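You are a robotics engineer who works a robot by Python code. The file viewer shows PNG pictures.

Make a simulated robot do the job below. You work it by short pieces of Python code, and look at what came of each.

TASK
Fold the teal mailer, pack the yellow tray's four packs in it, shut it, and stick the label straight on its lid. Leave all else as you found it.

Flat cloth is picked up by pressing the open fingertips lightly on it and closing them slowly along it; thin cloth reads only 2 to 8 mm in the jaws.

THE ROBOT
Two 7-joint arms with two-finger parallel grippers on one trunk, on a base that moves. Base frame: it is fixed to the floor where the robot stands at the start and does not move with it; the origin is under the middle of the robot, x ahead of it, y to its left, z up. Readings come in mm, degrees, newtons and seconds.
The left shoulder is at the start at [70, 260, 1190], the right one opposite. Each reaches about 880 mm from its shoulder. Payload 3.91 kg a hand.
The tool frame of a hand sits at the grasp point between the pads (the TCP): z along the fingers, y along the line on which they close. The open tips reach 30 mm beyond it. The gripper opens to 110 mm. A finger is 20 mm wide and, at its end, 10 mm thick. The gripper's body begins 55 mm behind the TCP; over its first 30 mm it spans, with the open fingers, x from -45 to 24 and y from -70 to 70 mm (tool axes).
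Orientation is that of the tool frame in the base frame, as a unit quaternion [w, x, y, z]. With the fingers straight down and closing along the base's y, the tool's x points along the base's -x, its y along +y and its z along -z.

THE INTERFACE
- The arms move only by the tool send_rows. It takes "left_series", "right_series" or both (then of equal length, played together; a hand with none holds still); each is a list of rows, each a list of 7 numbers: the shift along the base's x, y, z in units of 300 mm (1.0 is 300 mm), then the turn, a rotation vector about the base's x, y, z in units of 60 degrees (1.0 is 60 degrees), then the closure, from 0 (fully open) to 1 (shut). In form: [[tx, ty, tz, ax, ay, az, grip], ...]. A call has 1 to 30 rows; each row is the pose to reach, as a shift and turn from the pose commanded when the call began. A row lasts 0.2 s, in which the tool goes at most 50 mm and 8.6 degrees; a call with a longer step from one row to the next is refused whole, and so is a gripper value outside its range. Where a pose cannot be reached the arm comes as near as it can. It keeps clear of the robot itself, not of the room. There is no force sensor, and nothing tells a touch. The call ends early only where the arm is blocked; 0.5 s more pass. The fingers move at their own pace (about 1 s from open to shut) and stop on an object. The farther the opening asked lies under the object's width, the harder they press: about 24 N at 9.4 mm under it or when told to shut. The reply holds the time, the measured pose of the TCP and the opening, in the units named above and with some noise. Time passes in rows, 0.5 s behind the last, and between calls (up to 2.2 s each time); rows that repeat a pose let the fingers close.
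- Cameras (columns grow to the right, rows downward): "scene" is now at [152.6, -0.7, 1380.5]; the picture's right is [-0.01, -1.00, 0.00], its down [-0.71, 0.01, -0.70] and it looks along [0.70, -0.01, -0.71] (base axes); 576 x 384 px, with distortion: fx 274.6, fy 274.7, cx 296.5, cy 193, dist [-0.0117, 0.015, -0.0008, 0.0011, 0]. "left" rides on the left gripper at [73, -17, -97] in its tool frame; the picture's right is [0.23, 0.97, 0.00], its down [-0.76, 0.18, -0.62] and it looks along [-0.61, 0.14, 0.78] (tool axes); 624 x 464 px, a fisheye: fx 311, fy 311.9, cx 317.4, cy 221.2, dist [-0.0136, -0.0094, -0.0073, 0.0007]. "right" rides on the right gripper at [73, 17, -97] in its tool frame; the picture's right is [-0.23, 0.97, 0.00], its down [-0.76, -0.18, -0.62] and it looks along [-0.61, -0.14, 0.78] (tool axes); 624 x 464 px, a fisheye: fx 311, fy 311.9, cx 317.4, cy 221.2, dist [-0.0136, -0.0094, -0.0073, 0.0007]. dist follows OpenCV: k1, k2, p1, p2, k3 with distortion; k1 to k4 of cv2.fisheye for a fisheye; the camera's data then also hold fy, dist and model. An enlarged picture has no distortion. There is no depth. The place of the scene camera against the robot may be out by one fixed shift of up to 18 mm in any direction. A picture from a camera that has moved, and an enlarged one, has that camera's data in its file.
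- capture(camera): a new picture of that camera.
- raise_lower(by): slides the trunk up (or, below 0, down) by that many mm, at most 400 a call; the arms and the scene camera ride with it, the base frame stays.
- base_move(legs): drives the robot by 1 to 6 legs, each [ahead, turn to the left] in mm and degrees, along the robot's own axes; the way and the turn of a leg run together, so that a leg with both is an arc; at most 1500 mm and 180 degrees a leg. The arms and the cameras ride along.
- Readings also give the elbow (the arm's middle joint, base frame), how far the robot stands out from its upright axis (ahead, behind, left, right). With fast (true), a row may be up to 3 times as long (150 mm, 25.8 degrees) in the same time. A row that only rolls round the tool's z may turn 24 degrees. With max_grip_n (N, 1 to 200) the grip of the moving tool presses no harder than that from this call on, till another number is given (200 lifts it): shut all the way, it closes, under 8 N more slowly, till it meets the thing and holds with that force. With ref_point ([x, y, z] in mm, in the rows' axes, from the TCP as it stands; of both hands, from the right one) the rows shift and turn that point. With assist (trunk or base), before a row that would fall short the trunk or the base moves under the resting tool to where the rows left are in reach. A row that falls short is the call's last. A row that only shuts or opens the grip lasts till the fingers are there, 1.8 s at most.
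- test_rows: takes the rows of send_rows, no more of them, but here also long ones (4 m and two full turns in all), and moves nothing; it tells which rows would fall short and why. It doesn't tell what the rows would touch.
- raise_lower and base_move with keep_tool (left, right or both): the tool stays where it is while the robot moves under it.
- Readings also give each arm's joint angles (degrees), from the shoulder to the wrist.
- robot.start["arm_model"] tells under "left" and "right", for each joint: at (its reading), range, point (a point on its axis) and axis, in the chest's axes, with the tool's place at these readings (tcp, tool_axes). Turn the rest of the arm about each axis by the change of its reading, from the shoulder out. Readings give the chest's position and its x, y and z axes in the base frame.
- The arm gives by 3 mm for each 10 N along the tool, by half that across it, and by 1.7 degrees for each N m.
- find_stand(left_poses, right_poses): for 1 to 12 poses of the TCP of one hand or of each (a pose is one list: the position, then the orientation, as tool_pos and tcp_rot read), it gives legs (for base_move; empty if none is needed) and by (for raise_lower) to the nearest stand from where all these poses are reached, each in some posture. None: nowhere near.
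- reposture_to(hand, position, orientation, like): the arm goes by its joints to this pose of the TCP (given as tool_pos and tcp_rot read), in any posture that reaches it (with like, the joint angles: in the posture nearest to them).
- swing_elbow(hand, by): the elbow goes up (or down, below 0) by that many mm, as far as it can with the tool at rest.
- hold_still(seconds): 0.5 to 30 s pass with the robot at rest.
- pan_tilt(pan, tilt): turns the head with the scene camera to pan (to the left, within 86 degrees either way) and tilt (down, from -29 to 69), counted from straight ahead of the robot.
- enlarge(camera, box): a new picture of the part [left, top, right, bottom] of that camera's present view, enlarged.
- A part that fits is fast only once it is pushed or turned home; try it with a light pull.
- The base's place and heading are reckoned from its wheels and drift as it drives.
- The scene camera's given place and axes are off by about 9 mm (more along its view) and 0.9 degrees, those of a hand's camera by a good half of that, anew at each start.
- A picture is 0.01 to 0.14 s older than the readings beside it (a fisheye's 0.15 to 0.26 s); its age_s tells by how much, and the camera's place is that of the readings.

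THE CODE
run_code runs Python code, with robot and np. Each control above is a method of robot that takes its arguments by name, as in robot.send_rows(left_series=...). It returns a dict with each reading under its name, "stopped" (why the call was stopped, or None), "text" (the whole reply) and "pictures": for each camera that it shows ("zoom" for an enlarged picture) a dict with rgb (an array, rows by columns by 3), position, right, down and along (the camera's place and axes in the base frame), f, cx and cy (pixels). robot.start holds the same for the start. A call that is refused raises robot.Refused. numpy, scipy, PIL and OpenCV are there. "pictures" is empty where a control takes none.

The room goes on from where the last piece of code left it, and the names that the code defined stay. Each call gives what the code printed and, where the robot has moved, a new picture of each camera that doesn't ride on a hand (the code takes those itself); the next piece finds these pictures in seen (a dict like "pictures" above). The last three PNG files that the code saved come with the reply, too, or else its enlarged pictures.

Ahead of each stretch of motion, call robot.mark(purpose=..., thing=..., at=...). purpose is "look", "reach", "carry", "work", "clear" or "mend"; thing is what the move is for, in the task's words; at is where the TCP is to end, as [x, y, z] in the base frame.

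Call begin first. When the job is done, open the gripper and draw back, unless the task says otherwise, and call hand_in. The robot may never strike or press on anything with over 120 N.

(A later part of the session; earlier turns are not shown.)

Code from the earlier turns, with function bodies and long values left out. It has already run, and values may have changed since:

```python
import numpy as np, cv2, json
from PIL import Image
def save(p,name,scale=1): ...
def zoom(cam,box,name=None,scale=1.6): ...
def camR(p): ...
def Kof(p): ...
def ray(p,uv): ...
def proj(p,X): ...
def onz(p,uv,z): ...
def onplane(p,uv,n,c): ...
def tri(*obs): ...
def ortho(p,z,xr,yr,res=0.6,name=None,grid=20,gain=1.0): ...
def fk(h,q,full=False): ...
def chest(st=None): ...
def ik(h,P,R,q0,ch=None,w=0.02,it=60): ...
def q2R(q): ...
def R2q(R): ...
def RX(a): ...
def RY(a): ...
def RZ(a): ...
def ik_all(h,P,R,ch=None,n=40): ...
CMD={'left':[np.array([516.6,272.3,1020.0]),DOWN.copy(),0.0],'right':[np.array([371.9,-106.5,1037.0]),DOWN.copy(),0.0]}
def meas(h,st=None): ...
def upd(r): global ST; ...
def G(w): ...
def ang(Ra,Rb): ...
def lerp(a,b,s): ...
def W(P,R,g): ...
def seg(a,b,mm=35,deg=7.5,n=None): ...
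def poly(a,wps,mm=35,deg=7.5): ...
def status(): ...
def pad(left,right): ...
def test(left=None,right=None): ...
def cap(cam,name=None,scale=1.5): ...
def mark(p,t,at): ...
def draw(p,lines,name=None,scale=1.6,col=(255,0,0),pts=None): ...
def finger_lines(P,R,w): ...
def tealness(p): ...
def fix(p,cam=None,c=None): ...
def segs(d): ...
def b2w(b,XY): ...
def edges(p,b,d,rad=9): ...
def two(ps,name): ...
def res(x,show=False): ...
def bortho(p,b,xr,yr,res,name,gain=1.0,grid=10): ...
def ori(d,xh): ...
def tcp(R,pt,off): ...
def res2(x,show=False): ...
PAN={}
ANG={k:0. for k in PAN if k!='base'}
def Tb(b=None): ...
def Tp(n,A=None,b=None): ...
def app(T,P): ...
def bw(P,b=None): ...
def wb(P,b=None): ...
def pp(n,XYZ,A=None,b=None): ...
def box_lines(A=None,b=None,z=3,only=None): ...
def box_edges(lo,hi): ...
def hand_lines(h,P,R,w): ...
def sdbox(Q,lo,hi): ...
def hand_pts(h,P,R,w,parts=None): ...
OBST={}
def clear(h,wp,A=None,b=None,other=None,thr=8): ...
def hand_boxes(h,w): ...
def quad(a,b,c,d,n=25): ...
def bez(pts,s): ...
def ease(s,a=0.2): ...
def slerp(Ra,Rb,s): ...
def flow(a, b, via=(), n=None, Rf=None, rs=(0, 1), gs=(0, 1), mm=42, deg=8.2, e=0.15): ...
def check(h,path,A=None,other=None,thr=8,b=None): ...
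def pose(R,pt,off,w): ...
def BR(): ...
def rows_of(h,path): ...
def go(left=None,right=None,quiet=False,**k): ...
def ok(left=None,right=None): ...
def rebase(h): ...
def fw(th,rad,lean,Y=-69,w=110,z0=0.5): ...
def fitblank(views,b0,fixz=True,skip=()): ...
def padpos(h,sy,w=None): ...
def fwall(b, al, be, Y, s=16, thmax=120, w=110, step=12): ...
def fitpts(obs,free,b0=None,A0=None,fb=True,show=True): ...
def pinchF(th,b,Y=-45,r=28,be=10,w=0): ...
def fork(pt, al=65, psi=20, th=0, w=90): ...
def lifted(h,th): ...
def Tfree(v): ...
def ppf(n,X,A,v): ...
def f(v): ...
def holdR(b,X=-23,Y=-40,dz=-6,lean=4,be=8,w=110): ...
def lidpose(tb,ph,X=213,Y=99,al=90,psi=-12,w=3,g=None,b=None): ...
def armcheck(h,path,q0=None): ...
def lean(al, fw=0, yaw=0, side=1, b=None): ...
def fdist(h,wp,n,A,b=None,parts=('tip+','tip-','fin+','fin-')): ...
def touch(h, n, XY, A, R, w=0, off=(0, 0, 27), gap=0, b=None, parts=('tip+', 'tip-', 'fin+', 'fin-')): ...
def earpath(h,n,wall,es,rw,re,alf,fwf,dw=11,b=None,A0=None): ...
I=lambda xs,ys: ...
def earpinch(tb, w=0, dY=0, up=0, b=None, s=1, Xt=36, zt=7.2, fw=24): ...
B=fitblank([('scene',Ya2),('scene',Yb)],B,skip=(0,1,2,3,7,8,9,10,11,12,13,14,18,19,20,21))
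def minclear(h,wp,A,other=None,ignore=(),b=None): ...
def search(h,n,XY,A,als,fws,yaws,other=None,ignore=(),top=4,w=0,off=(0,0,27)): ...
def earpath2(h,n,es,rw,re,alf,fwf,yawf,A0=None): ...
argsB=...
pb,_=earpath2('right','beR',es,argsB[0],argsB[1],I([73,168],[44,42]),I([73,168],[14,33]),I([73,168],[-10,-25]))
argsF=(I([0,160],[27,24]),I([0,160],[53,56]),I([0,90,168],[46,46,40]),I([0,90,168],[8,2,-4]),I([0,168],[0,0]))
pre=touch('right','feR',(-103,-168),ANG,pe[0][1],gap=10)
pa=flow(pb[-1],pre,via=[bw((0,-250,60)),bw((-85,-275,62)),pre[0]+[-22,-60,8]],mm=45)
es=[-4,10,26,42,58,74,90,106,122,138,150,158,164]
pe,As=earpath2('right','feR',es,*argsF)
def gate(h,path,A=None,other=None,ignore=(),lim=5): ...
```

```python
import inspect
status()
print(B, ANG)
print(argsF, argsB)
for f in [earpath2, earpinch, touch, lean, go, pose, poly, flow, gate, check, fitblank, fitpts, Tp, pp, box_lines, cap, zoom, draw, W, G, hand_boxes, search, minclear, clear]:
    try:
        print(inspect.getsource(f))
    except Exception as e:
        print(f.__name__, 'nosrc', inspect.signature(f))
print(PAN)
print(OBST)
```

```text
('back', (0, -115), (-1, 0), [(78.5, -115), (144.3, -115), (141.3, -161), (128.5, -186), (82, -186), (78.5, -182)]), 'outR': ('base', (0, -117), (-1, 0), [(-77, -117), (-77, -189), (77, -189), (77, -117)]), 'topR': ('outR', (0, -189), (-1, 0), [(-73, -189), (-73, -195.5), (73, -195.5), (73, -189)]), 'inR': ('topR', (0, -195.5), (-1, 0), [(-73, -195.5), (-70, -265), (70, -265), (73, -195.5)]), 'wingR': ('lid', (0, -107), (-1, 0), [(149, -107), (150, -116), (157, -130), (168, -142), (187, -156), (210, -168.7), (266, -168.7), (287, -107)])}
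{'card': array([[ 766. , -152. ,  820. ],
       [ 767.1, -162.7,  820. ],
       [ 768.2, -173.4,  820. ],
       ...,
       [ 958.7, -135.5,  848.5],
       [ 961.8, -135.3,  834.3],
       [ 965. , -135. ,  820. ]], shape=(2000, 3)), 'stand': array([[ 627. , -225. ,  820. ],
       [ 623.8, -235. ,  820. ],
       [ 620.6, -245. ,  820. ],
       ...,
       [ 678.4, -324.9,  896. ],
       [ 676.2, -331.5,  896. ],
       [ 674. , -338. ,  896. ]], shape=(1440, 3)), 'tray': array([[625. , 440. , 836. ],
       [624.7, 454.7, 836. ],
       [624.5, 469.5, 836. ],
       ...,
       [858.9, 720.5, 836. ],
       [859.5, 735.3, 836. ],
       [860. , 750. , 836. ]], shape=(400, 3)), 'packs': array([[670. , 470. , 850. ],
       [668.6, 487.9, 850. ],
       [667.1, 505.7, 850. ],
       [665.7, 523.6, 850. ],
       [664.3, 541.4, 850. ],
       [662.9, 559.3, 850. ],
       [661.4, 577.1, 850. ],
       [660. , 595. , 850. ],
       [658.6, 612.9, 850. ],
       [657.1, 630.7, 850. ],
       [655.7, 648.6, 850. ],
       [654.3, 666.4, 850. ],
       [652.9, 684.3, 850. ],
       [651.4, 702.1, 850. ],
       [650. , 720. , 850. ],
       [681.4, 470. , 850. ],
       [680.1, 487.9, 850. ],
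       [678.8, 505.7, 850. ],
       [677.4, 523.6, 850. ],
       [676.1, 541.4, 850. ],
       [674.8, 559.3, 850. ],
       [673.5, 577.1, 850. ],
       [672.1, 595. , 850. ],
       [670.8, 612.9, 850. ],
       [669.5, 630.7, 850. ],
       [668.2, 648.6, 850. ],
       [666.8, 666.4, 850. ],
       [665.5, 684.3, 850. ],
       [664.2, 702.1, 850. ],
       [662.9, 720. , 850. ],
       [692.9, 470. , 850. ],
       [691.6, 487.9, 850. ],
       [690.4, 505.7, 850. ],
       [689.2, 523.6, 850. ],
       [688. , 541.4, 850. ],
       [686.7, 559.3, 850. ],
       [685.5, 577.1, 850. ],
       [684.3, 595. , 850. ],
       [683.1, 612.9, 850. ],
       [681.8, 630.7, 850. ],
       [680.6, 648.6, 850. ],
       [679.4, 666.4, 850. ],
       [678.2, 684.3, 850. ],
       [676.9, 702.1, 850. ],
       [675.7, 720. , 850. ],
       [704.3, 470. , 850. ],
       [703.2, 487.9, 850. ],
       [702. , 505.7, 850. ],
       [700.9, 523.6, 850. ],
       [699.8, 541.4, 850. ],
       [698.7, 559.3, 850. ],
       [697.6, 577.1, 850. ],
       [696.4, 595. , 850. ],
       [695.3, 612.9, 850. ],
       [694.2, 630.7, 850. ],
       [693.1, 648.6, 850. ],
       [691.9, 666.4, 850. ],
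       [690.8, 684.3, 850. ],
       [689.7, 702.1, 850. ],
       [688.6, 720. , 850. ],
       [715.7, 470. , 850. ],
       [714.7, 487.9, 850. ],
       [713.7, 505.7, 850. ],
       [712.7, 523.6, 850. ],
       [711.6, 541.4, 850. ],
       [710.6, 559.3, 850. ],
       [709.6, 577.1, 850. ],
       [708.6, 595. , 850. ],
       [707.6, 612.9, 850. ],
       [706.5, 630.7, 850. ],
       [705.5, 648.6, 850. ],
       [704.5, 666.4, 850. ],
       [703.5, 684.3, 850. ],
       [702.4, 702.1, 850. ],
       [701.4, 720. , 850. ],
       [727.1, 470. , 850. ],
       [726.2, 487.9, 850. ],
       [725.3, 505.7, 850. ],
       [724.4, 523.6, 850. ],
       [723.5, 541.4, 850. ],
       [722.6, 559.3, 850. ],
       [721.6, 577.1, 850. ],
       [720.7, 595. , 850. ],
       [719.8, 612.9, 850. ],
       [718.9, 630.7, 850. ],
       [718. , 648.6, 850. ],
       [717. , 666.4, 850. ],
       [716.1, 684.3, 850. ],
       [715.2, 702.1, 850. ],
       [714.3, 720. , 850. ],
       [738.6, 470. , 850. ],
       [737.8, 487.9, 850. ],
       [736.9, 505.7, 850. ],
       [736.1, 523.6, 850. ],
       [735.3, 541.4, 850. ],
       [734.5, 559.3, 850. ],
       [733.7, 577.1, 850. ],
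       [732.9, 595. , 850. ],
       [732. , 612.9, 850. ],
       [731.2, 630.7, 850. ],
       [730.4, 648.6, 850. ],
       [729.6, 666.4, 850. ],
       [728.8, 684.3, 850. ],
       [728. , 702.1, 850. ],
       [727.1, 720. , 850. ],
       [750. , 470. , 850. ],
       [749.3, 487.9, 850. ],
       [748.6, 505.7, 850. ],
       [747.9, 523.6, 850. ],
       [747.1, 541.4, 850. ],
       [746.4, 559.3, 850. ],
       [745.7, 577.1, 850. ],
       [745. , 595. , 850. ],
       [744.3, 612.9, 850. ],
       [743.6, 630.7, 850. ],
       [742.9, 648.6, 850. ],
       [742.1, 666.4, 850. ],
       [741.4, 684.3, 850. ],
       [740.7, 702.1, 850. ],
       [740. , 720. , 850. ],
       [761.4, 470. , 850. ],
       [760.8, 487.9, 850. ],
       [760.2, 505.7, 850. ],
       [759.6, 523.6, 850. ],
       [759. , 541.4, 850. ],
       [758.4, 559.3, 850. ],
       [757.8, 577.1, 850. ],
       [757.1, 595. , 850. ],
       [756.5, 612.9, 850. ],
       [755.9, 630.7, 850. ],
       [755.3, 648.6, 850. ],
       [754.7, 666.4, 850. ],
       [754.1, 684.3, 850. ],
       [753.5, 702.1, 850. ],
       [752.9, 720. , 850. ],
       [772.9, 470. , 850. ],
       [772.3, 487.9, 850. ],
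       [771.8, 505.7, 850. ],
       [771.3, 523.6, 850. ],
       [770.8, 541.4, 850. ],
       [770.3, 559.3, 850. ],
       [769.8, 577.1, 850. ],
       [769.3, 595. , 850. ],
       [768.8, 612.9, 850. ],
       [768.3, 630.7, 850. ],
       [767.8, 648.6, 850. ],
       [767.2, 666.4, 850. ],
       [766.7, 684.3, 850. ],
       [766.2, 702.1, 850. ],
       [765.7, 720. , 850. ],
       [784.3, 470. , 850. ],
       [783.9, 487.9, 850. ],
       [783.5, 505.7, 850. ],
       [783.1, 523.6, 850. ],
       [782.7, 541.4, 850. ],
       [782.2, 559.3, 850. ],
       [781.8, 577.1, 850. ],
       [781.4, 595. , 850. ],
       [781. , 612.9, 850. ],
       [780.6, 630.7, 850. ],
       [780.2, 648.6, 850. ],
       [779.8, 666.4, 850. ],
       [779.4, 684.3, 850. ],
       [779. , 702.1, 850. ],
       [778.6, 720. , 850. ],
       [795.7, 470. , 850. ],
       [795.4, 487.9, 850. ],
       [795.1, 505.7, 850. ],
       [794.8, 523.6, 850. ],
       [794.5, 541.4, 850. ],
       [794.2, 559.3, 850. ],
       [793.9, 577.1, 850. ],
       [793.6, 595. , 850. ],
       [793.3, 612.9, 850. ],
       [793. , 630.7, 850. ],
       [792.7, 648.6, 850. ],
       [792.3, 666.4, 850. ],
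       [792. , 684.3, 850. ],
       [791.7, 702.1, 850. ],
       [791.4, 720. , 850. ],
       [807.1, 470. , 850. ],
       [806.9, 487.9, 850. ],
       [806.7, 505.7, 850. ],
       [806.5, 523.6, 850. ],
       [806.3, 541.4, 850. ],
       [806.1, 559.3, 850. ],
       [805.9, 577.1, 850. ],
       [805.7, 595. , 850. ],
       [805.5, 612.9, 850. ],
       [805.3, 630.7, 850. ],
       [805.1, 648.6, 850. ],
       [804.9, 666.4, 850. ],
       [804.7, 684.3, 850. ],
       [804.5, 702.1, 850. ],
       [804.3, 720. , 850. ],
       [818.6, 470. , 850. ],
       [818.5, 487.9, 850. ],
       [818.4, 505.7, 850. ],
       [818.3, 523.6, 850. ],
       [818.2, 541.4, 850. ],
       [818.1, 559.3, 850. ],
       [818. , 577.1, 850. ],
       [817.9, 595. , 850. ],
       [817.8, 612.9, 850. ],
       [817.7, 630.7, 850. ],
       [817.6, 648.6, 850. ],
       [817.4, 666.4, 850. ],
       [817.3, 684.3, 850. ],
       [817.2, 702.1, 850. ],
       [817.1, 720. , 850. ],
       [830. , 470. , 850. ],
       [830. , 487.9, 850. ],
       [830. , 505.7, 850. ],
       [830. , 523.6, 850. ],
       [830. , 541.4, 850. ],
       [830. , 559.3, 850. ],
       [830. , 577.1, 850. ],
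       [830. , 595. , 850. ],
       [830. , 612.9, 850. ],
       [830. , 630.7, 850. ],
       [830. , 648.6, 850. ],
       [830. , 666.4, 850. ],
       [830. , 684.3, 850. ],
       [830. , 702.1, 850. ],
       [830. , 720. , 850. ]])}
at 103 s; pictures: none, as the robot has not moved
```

```python
status()
print(B, ANG)
print(argsF, argsB)
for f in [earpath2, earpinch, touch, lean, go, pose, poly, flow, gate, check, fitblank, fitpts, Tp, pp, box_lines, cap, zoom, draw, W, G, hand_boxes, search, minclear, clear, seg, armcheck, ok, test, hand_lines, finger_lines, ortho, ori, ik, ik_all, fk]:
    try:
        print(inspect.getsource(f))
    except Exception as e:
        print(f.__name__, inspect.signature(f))
for k,v in PAN.items(): print(k,v)
```

```text
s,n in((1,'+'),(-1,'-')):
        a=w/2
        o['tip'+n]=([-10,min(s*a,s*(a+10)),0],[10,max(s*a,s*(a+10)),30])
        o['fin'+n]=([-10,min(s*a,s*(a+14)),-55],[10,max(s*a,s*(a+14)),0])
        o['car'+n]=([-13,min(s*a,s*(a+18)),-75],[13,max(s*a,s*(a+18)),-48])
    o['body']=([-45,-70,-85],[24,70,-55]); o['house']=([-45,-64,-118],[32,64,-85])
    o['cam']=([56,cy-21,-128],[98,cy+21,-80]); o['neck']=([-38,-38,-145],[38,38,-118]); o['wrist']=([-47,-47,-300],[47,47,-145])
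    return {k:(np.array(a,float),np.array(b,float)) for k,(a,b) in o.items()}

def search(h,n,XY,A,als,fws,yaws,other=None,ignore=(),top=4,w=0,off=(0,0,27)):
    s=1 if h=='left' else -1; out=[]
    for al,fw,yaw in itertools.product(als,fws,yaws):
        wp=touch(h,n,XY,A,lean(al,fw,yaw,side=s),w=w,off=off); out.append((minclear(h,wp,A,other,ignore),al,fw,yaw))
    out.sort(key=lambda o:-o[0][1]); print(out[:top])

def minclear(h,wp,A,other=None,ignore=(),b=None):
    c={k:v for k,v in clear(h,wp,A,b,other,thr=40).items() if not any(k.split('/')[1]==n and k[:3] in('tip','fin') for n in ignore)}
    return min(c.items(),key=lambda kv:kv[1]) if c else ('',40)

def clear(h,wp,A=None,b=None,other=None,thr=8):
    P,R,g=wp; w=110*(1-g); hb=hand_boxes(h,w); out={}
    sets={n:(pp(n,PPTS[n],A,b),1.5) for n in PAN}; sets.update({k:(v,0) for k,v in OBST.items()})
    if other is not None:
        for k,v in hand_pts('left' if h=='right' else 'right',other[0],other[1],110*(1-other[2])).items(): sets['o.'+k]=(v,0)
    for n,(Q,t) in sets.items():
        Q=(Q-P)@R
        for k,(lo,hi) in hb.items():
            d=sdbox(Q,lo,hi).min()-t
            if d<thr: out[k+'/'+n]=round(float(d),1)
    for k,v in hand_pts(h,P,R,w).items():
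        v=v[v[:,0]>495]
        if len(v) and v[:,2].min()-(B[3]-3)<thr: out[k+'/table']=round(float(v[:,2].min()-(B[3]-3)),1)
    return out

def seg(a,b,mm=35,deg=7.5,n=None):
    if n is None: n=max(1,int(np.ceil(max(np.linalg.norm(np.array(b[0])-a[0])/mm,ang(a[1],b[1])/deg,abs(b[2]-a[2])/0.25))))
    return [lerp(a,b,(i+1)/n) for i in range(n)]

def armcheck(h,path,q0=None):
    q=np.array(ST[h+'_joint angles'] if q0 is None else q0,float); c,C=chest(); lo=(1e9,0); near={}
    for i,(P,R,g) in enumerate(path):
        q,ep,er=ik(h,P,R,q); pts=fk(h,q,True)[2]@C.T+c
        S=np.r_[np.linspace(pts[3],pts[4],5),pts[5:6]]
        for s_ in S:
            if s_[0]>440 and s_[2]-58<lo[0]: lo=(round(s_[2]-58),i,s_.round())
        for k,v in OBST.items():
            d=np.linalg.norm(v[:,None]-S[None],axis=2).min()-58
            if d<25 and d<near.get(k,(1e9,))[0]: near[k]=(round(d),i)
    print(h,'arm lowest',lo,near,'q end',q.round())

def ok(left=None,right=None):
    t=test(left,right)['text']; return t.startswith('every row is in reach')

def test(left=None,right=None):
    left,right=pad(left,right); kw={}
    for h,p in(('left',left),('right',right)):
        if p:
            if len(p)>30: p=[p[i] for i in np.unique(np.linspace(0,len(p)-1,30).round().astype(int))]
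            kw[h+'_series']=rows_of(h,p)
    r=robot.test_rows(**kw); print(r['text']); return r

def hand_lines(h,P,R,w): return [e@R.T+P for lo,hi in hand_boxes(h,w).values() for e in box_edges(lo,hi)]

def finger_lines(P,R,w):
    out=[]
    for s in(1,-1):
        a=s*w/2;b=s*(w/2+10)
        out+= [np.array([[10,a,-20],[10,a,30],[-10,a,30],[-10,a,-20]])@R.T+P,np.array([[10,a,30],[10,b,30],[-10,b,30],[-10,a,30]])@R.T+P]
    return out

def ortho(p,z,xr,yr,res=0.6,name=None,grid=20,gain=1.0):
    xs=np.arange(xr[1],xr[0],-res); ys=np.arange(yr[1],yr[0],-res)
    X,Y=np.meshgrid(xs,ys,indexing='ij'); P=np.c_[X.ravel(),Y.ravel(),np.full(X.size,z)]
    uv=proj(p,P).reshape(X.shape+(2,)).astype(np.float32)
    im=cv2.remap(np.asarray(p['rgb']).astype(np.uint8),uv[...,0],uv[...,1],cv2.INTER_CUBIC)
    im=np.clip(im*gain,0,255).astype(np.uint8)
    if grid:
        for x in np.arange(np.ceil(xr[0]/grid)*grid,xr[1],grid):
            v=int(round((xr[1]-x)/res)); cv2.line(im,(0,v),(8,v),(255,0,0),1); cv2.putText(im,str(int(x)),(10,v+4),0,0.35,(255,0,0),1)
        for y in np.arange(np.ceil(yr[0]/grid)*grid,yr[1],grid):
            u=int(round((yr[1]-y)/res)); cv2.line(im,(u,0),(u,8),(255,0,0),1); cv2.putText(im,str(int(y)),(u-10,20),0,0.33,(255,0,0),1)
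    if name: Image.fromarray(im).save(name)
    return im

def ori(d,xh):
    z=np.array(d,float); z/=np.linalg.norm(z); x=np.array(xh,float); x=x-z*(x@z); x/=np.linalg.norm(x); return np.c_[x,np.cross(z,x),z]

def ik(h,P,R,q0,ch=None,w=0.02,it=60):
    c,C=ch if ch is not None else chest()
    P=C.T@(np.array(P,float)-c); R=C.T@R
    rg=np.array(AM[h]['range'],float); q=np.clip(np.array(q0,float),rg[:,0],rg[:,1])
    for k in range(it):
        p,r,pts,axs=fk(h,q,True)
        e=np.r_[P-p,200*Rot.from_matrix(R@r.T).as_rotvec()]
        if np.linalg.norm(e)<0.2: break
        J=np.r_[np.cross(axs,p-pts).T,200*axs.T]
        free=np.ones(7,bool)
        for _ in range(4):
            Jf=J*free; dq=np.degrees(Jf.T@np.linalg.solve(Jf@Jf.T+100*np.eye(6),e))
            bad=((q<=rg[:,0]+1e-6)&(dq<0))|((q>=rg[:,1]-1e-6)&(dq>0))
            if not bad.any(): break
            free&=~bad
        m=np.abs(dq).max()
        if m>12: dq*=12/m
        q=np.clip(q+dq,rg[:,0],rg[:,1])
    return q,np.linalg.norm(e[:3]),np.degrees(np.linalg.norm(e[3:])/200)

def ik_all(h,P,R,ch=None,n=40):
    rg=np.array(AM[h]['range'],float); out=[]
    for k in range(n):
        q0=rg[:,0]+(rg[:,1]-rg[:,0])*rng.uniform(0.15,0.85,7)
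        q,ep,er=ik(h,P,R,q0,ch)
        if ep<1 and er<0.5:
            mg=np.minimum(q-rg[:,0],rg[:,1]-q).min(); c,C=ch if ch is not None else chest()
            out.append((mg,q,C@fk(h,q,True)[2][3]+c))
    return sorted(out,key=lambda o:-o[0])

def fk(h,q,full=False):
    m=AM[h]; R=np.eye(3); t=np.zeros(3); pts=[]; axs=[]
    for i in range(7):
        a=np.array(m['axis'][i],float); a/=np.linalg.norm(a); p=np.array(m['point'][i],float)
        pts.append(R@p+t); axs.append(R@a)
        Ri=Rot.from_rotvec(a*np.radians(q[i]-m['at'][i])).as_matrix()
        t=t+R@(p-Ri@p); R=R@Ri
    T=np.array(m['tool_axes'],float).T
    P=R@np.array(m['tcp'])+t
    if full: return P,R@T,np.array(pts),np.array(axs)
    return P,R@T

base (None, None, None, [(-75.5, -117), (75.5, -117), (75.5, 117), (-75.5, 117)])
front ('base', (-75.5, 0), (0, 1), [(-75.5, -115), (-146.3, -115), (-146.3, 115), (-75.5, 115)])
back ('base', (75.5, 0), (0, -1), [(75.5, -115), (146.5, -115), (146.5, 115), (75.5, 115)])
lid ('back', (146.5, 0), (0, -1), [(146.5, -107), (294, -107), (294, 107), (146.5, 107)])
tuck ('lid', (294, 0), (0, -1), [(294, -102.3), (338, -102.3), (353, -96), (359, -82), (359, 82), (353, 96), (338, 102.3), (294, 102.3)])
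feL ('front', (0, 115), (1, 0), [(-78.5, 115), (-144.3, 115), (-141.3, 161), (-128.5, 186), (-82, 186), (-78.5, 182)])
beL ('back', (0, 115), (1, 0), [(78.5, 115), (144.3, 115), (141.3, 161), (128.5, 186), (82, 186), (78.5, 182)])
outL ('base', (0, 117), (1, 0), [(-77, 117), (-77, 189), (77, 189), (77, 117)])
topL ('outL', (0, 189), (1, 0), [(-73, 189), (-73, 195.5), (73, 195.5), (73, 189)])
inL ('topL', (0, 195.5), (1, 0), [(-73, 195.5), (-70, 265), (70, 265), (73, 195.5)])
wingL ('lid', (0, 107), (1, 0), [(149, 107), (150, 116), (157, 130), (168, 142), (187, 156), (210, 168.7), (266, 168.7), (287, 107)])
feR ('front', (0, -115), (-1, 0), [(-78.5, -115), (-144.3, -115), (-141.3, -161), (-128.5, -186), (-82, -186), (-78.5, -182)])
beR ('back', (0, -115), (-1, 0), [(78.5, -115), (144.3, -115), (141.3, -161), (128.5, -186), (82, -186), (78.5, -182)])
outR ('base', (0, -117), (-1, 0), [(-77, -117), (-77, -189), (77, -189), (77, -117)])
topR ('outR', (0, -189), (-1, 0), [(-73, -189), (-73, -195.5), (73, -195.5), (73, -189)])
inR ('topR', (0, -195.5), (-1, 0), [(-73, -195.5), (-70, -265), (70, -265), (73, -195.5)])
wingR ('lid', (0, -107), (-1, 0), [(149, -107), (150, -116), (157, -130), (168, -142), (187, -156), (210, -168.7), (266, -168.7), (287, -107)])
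at 103 s; pictures: none, as the robot has not moved
```

```python
status()
print(B, ANG)
print(argsF, argsB)
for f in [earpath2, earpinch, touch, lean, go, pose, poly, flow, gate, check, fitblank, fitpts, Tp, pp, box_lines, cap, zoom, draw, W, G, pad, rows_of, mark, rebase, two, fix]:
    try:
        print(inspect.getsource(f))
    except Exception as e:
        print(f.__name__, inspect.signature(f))
```

```text
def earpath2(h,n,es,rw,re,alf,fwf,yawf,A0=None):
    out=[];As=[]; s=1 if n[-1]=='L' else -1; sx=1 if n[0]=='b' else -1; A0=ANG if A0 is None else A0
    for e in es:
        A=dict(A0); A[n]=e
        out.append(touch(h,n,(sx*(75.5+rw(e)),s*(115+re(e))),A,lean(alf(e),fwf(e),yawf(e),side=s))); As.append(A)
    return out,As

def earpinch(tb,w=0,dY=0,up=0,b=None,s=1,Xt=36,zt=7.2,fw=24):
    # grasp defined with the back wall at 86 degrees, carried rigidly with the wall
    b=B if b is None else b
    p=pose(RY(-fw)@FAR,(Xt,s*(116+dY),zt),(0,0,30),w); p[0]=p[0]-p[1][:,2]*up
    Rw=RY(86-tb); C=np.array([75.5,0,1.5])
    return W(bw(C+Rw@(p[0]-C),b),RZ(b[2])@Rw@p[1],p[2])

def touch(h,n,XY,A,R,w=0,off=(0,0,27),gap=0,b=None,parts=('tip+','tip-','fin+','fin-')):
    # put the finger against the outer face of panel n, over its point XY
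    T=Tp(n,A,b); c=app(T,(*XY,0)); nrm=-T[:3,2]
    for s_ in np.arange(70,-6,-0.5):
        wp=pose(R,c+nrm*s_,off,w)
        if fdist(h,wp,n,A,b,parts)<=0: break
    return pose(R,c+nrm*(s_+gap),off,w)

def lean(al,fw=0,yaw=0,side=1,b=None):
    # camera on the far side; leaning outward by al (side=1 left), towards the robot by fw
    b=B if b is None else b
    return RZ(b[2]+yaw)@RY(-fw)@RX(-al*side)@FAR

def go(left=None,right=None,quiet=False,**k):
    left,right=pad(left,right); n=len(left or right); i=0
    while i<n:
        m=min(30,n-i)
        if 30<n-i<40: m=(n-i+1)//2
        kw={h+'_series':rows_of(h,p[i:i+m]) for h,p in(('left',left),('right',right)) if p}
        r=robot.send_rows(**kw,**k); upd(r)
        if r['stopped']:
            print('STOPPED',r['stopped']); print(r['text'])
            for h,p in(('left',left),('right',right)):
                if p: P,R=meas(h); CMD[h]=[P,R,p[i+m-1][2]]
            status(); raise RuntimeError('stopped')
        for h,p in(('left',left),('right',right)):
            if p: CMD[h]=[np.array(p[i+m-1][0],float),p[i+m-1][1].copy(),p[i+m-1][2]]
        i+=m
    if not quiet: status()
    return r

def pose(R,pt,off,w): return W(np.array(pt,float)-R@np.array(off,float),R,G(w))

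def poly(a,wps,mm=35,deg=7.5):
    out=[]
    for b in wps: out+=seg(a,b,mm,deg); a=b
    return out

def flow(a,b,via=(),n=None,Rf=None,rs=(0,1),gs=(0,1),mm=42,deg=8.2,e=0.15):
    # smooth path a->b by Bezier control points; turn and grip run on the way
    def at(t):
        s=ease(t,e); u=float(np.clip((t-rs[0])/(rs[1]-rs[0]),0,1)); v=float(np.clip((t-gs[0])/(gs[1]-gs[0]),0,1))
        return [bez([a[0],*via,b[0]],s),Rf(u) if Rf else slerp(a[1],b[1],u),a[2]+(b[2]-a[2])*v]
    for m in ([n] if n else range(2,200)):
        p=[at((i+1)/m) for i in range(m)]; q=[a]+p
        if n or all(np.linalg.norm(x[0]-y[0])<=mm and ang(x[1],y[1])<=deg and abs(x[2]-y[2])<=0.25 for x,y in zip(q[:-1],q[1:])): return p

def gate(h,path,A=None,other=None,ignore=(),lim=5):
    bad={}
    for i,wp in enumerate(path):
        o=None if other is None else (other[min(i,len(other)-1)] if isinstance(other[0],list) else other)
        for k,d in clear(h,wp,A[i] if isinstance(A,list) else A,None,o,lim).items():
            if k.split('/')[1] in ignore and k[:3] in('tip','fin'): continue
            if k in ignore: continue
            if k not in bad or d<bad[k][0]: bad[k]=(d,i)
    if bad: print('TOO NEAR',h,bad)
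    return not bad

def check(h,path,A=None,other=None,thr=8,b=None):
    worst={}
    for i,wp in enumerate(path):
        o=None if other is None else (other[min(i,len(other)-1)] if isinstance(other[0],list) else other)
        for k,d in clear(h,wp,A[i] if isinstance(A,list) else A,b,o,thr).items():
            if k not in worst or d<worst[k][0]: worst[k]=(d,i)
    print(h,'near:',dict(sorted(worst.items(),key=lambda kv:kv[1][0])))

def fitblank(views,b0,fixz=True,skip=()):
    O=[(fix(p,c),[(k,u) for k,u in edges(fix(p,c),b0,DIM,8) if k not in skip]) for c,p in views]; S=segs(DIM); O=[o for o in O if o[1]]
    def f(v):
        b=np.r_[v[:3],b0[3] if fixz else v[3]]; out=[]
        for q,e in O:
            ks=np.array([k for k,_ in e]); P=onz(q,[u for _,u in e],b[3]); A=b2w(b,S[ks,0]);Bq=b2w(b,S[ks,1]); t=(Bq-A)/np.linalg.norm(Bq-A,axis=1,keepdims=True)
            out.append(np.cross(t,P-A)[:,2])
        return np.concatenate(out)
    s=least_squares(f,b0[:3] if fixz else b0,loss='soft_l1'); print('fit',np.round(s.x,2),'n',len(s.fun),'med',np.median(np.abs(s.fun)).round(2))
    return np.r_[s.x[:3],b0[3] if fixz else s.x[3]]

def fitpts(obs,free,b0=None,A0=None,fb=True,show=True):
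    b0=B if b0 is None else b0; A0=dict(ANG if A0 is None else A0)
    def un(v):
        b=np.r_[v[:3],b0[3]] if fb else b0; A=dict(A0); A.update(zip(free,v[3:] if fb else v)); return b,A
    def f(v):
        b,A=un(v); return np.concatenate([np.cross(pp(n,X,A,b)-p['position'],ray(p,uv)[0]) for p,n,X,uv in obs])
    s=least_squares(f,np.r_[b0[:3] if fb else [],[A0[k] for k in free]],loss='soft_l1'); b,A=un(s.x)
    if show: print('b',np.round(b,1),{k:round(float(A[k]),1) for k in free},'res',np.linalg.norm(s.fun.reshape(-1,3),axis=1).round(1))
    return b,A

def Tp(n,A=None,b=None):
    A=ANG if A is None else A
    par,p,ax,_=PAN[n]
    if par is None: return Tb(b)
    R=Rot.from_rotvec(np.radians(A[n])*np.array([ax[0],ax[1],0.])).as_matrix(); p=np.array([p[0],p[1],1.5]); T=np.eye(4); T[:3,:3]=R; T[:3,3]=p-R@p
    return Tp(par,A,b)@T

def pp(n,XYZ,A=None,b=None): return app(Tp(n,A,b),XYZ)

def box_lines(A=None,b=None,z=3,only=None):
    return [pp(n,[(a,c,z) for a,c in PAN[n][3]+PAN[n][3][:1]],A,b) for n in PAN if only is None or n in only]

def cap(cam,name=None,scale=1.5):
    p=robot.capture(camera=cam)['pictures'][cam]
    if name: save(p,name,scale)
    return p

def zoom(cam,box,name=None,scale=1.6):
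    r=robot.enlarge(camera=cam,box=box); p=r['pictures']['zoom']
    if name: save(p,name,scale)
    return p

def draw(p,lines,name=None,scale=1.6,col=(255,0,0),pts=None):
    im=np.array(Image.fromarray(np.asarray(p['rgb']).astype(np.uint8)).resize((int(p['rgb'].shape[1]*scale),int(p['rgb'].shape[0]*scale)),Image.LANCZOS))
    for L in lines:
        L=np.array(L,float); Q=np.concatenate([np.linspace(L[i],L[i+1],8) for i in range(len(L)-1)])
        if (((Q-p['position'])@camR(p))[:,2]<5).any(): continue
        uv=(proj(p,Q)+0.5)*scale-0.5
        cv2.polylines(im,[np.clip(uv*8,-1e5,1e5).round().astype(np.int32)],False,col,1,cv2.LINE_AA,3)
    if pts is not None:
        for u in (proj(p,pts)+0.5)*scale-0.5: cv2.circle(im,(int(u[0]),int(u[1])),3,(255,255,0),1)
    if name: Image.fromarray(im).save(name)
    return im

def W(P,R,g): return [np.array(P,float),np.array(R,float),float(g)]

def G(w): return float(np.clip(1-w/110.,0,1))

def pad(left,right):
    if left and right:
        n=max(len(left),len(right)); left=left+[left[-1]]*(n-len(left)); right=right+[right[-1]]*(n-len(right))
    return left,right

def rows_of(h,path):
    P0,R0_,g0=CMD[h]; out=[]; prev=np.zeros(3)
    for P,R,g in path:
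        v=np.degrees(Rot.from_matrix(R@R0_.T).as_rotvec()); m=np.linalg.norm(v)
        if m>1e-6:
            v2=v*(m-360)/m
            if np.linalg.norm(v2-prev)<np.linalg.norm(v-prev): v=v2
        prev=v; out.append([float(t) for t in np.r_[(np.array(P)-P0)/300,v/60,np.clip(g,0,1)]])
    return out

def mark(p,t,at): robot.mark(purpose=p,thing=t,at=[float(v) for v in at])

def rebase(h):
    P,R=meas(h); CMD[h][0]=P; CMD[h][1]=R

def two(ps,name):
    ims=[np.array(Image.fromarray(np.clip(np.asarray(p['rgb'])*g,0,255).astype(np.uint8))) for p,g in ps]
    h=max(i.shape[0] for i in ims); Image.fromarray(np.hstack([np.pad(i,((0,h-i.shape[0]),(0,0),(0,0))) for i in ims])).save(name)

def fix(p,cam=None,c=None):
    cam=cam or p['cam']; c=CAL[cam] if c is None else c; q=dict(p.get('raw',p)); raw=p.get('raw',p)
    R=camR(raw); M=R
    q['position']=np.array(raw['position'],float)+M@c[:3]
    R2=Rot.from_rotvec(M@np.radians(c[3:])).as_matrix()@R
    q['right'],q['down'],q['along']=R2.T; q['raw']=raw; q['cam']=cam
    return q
at 103 s; pictures: none, as the robot has not moved
```

```python
status()
print(B, ANG)
for e in (160,150,120,100,73): print(e,[round(float(f(e)),1) for f in argsF])
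pS=fix(cap('scene'),'scene')
zS=fix(zoom('scene',[130,110,390,330]),'scene')
A=dict(ANG); A['feR']=160
draw(zS,box_lines(A),'a.png')
pL=fix(cap('left'),'left'); pR=fix(cap('right'),'right')
two([(pL,1),(pR,1)],'b.png')
save(pS,'c.png',2)
```

```text
left P [619.2 216.  854.2] err [1.5 0.9 4.4] rot err [-0.1 -0.7  0.1] w 2.5 q [98, 28, -124, 126, -62, -33, 4]
right P [552.5  17.  870.2] err [2.1 1.9 1.4] rot err [-0.1 -0.3 -0.3] w 0.0 q [88, 21, -114, 116, -27, -8, -5]
chest [144.4, 1.8, 1189.3] t 103.0
[598.1  98.2   1.2 823. ] {'front': 84, 'back': 85, 'lid': 2, 'tuck': 4, 'feL': 82, 'beL': 89, 'outL': 0.0, 'topL': 0.0, 'inL': 0.0, 'wingL': np.float64(-1.1176973503474223), 'feR': -4, 'beR': 96, 'outR': 0.0, 'topR': 0.0, 'inR': 0.0, 'wingR': 0.0}
160 [24.0, 56.0, 40.6, -3.4, 0.0]
150 [24.2, 55.8, 41.4, -2.6, 0.0]
120 [24.8, 55.2, 43.7, -0.3, 0.0]
100 [25.1, 54.9, 45.2, 1.2, 0.0]
73 [25.6, 54.4, 46.0, 3.1, 0.0]
at 103 s; pictures: a.png, b.png, c.png
```

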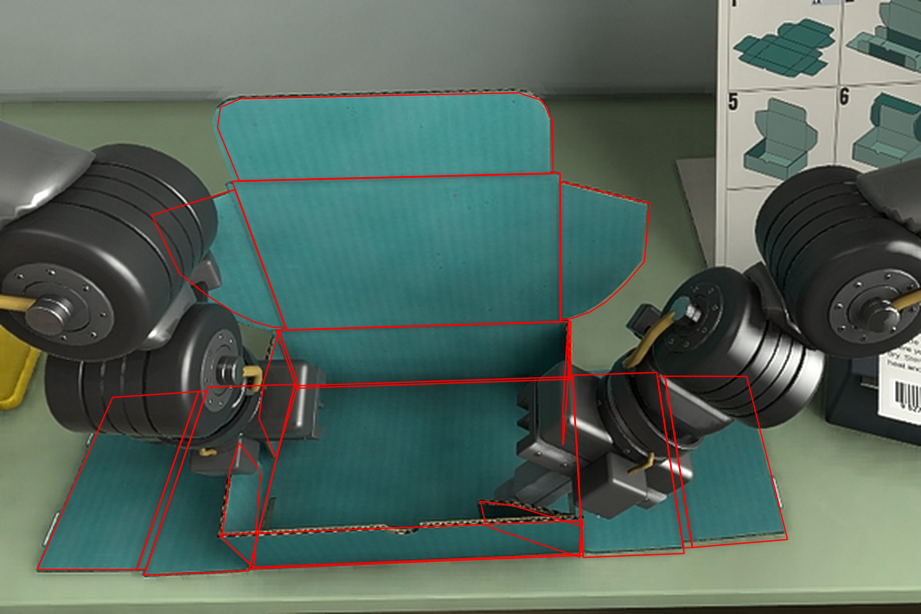

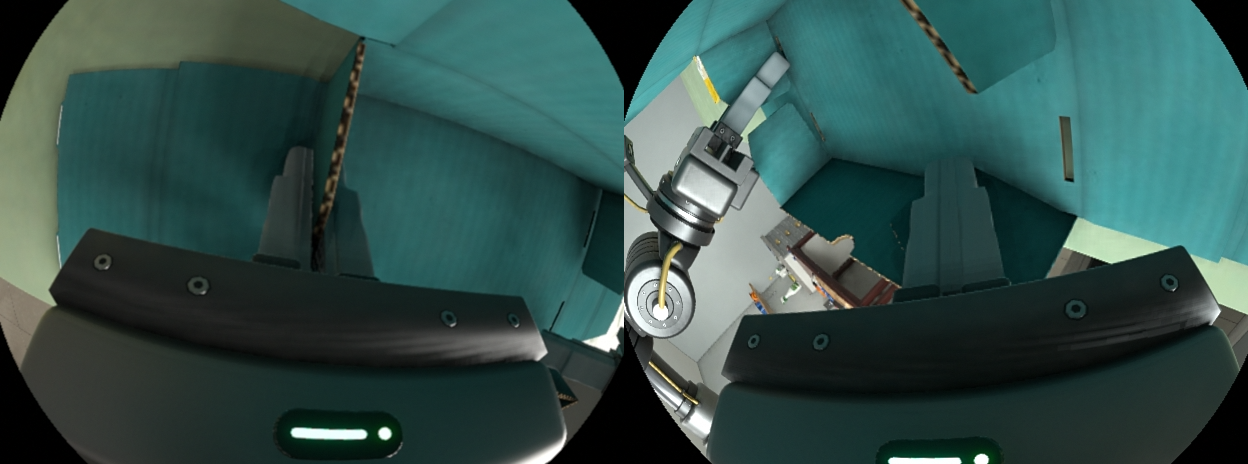

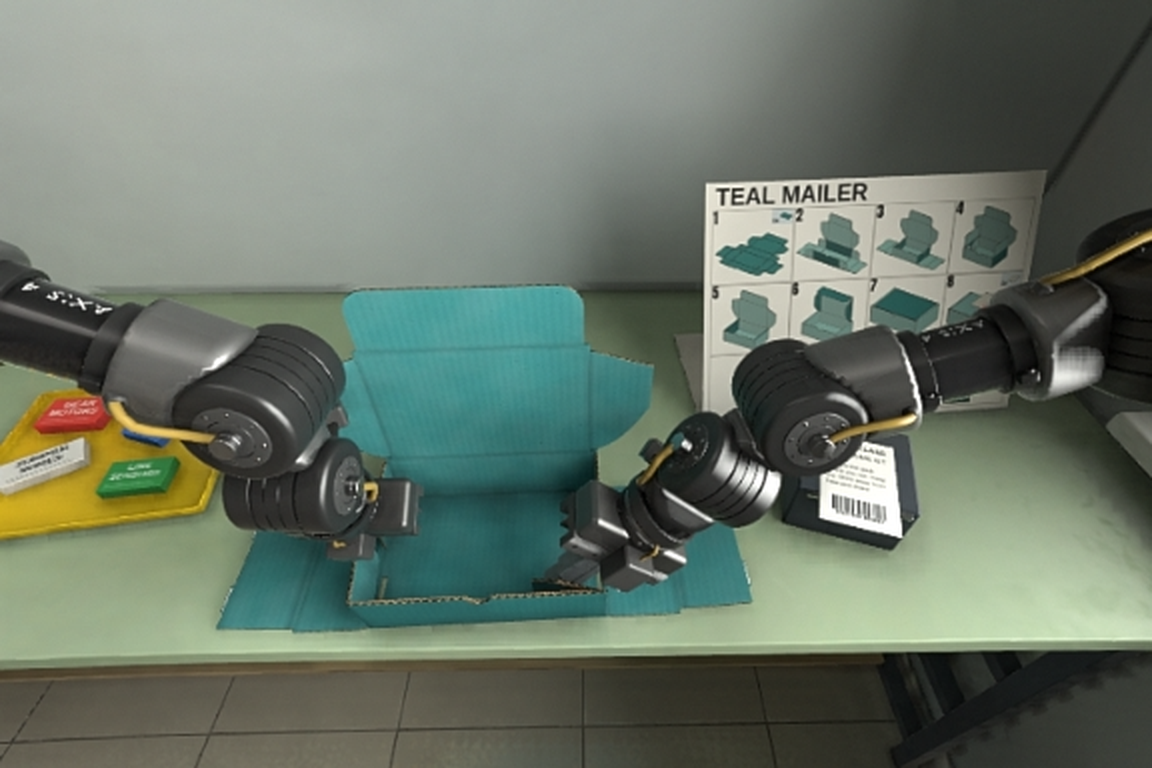

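```python
SK=(0,1,2,3,7,8,9,10,11,12,13,14,18,19,20,21)
z1=zoom('scene',[100,240,200,330]); z2=zoom('scene',[300,215,390,330])
Bn=fitblank([('scene',z1),('scene',z2)],B,skip=SK); print(Bn)
B=Bn.copy()
import itertools
from scipy.optimize import minimize
from scipy.spatial import ConvexHull
def sidepose(s,u,z,X,al,fw,w,b=None,yaw=0):
    # s=+1 left side, -1 right side; (u,z): centre of the inner fingertip's end
    R=lean(al,fw,yaw,side=s,b=b)
    inward=RZ((B if b is None else b)[2])@np.array([0,-s,0.])
    k=np.sign(R[:,1]@inward)
    return pose(R,bw((X,s*u,z),b),(0,k*(w/2+5),30),w)
print(bw((0,0,0)))
def hull2(h,s,wp,parts=('tip+','tip-','fin+','fin-','car+','car-','body')):
    P,R,g=wp; hb=hand_boxes(h,110*(1-g)); out={}
    for k in parts:
        lo,hi=hb[k]; C=np.array(list(itertools.product(*zip(lo,hi))))@R.T+P
        Q=np.array([wb(c) for c in C]); Q=np.c_[s*Q[:,1],Q[:,2]]
        H=ConvexHull(Q); out[k]=(H.equations,Q[H.vertices])
    return out
def chain(th):
    p=[np.array([117,1.5])]; a=0
    for t,L in zip(th,(72,6.5,69.5)):
        a+=np.radians(t); p.append(p[-1]+L*np.array([np.cos(a),np.sin(a)]))
    return np.array(p)
def cpts(th):
    p=chain(th); return np.r_[np.linspace(p[0],p[1],73),np.linspace(p[1],p[2],7),np.linspace(p[2],p[3],71)]
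def sim2(h,s,path,knee=200,th0=(0,0,0),sub=6,a=None):
    th=np.array(th0,float); out=[]; prev=path[0] if a is None else a
    for wp in path:
        for j in range(sub):
            H=hull2(h,s,lerp(prev,wp,(j+1)/sub))
            def E(t):
                Q=cpts(t); e=np.where(np.abs(t)<knee,t**2/2,knee*(np.abs(t)-knee/2)).sum()/min(knee,60)
                for k,(eq,_) in H.items():
                    d=(Q@eq[:,:2].T+eq[:,2]).max(1).min()-1.5
                    if d<0: e+=3*d*d
                e+=3*max(0,t[0]-91)**2
                return e
            for _ in range(3):
                th=minimize(E,th,method='L-BFGS-B',bounds=[(t-4,t+4) for t in th],options=dict(maxiter=15,eps=1e-3)).x
        prev=wp; out.append(th.copy())
    return np.array(out)
def plot2(h,s,path,ths,name,cols=5):
    ims=[]
    for wp,th in zip(path,ths):
        im=np.full((230,260,3),255,np.uint8); f=lambda Q:np.c_[np.array(Q)[:,0]-30,225-np.array(Q)[:,1]].round().astype(np.int32)
        cv2.polylines(im,[f([(0,0),(300,0)])],False,(0,0,0),1); cv2.polylines(im,[f([(115,3),(115,71)])],False,(0,160,0),2)
        for k,(_,V) in hull2(h,s,wp).items(): cv2.polylines(im,[f(V)],True,(80,80,80),1)
        cv2.polylines(im,[f(chain(th))],False,(0,120,200),2); cv2.putText(im,str(th.round().astype(int)),(5,12),0,0.4,(200,0,0),1); ims.append(im)
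    while len(ims)%cols: ims.append(np.full_like(ims[0],255))
    Image.fromarray(np.vstack([np.hstack(ims[i:i+cols]) for i in range(0,len(ims),cols)])).save(name)
KEY=[(256,15,-45,30,30,0),(243,42,-35,31,30,0),(218,70,-15,32,30,0),(187,90,5,33,30,0),(155,102,20,33,30,5),(125,104,22,32,30,22),(98,98,22,28,28,40),(78,84,20,22,27,46),(72,68,16,15,25,46),(74,50,12,7,23,42),(82,30,10,2,22,33),(93,22,10,0,22,21),(103.5,22,10,0,22,10)]
pathR=[sidepose(-1,*k) for k in KEY]
import time;t=time.time()
for kn,nm in((200,'a.png'),(15,'b.png')):
    ths=sim2('right',-1,pathR,kn,th0=(14,0,0)); plot2('right',-1,pathR,ths,nm)
print(time.time()-t)
```

```text
fit [599.8  99.1   2. ] n 28 med 0.09
[599.8  99.1   2.  823. ]
[599.8  99.1 820. ]
31.32193684577942
at 103 s; pictures: a.png, b.png
```

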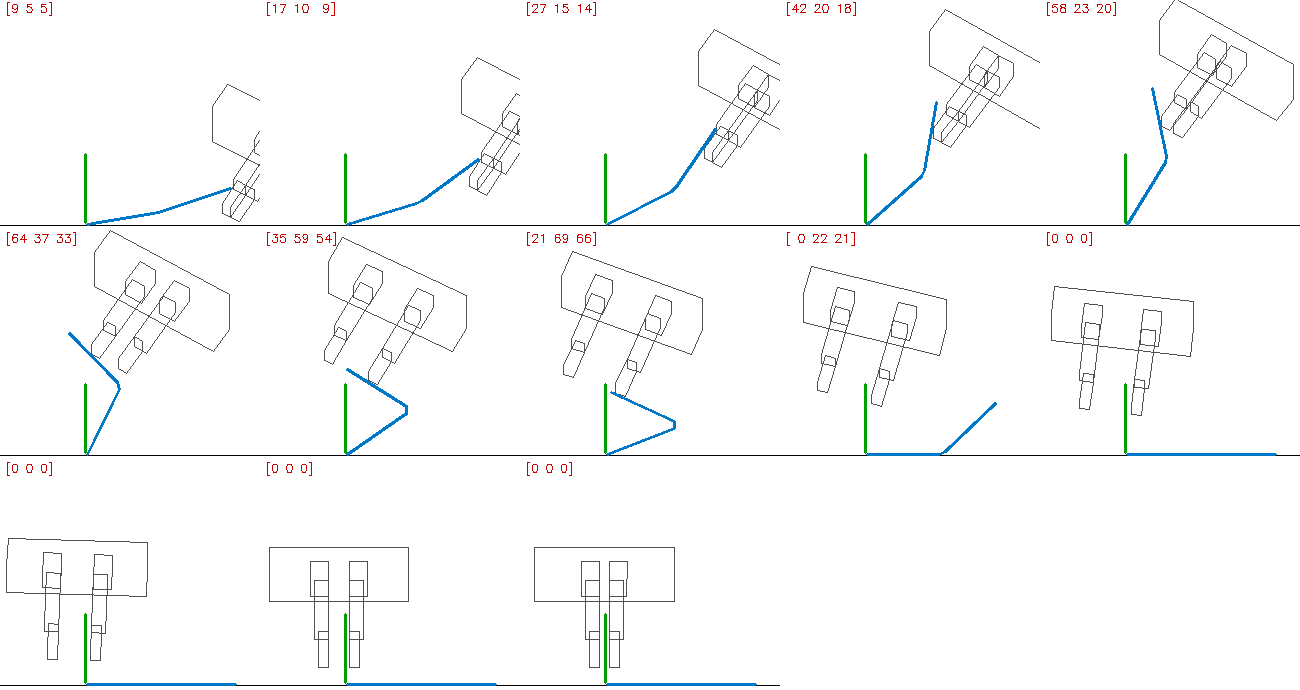

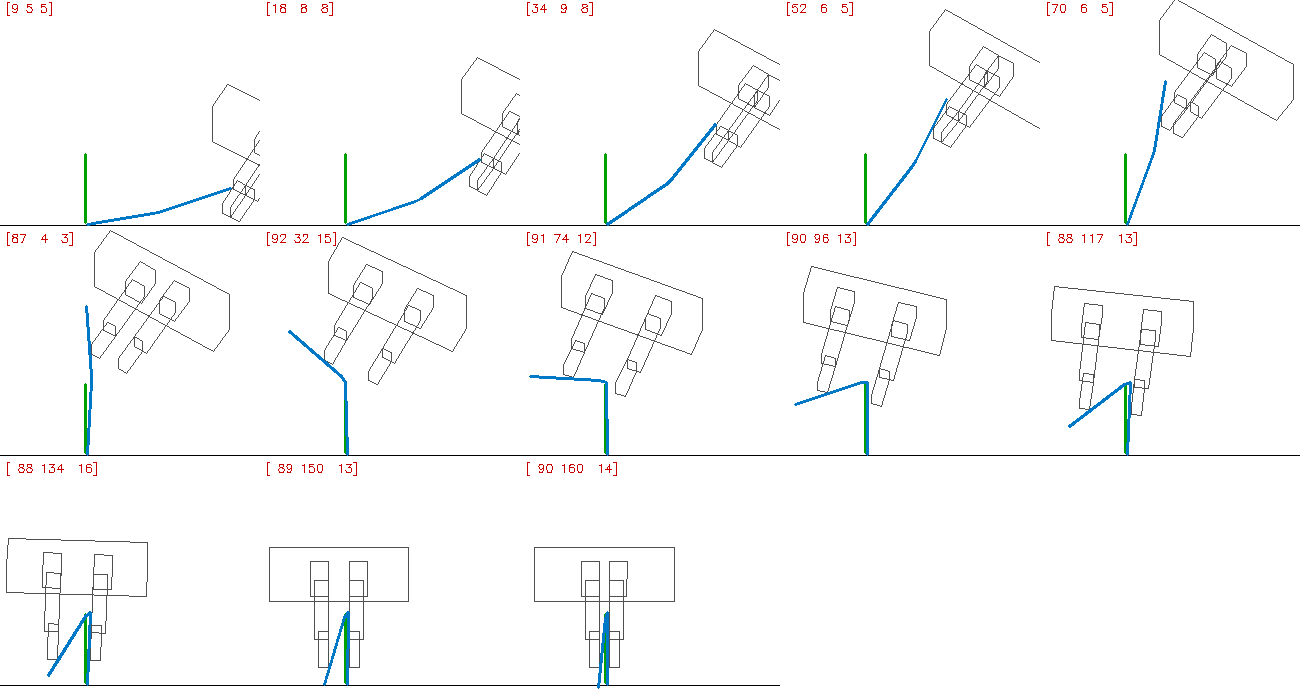

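```python
KEY=[(256,15,-45,30,30,0),(243,42,-35,35,30,0),(220,68,-20,42,30,15),(190,87,-5,49,30,42),(155,96,5,55,30,62),(122,98,8,55,30,64),(98,98,8,50,29,60),(77,93,10,42,28,54),(70,78,12,27,26,51),(72,58,12,13,24,44),(80,38,10,4,22,35),(91,25,10,0,22,24),(103.5,22,10,0,22,10)]
pathR=[sidepose(-1,*k) for k in KEY]
for wp,k in zip(pathR,KEY):
    w=k[5]; R=wp[1]; kk=np.sign(R[:,1]@np.array([0,1,0])); print(wb(wp[0]+R@np.array([0,-kk*w/2,30])).round(1),end=' ')
for kn,nm in((200,'a.png'),(40,'b.png')):
    ths=sim2('right',-1,pathR,kn,th0=(14,0,0),sub=4); plot2('right',-1,pathR,ths,nm)
    if kn==200: TH=ths
As=[]
for th in TH:
    A=dict(ANG); A.update(feR=88,outR=th[0],topR=th[1],inR=th[2]); As.append(A)
check('right',pathR,As,CMD['left'],thr=12)
armcheck('right',pathR)
```

```text
[ -43.8 -260.3   12.8] [ -33.6 -247.1   39.5] [ -13.3 -234.9   56.4] [  12.7 -220.8   56.3] [  32.4 -193.4   48.5] [  36.3 -161.6   49.1] [  32.1 -139.8   54.5] [  28.5 -120.8   58.1] [  23.1 -119.9   55.1] [  16.5 -119.7   47.9] [  11.  -119.9   35.4] [  10. -120.   25.] [  10.  -118.5   22. ] right near: {'fin+/inR': (-7.6, 7), 'tip+/inR': (-6.2, 10), 'body/inR': (-2.9, 5), 'tip-/beR': (-2.4, 12), 'body/stand': (-2.3, 3), 'fin-/inR': (-2.2, 5), 'tip+/topR': (-2.0, 5), 'fin+/topR': (-1.6, 6), 'tip+/outR': (-1.5, 5), 'tip+/feR': (-0.5, 12), 'fin+/feR': (-0.5, 12), 'tip-/inR': (0.0, 0), 'fin-/beR': (0.0, 12), 'car-/inR': (0.1, 5), 'tip+/table': (3.5, 0), 'house/stand': (4.6, 4), 'fin+/outR': (4.8, 6), 'fin-/feR': (7.2, 12), 'tip-/feR': (7.5, 12), 'tip-/table': (7.8, 0), 'tip+/beR': (8.3, 12), 'fin+/beR': (9.5, 12), 'body/feR': (11.8, 12)}
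right arm lowest (940, 0, array([ 474., -276.,  998.])) {} q end [ 103.   -7. -122.  113.  -64.  -20.   25.]
at 103 s; pictures: a.png, b.png
```

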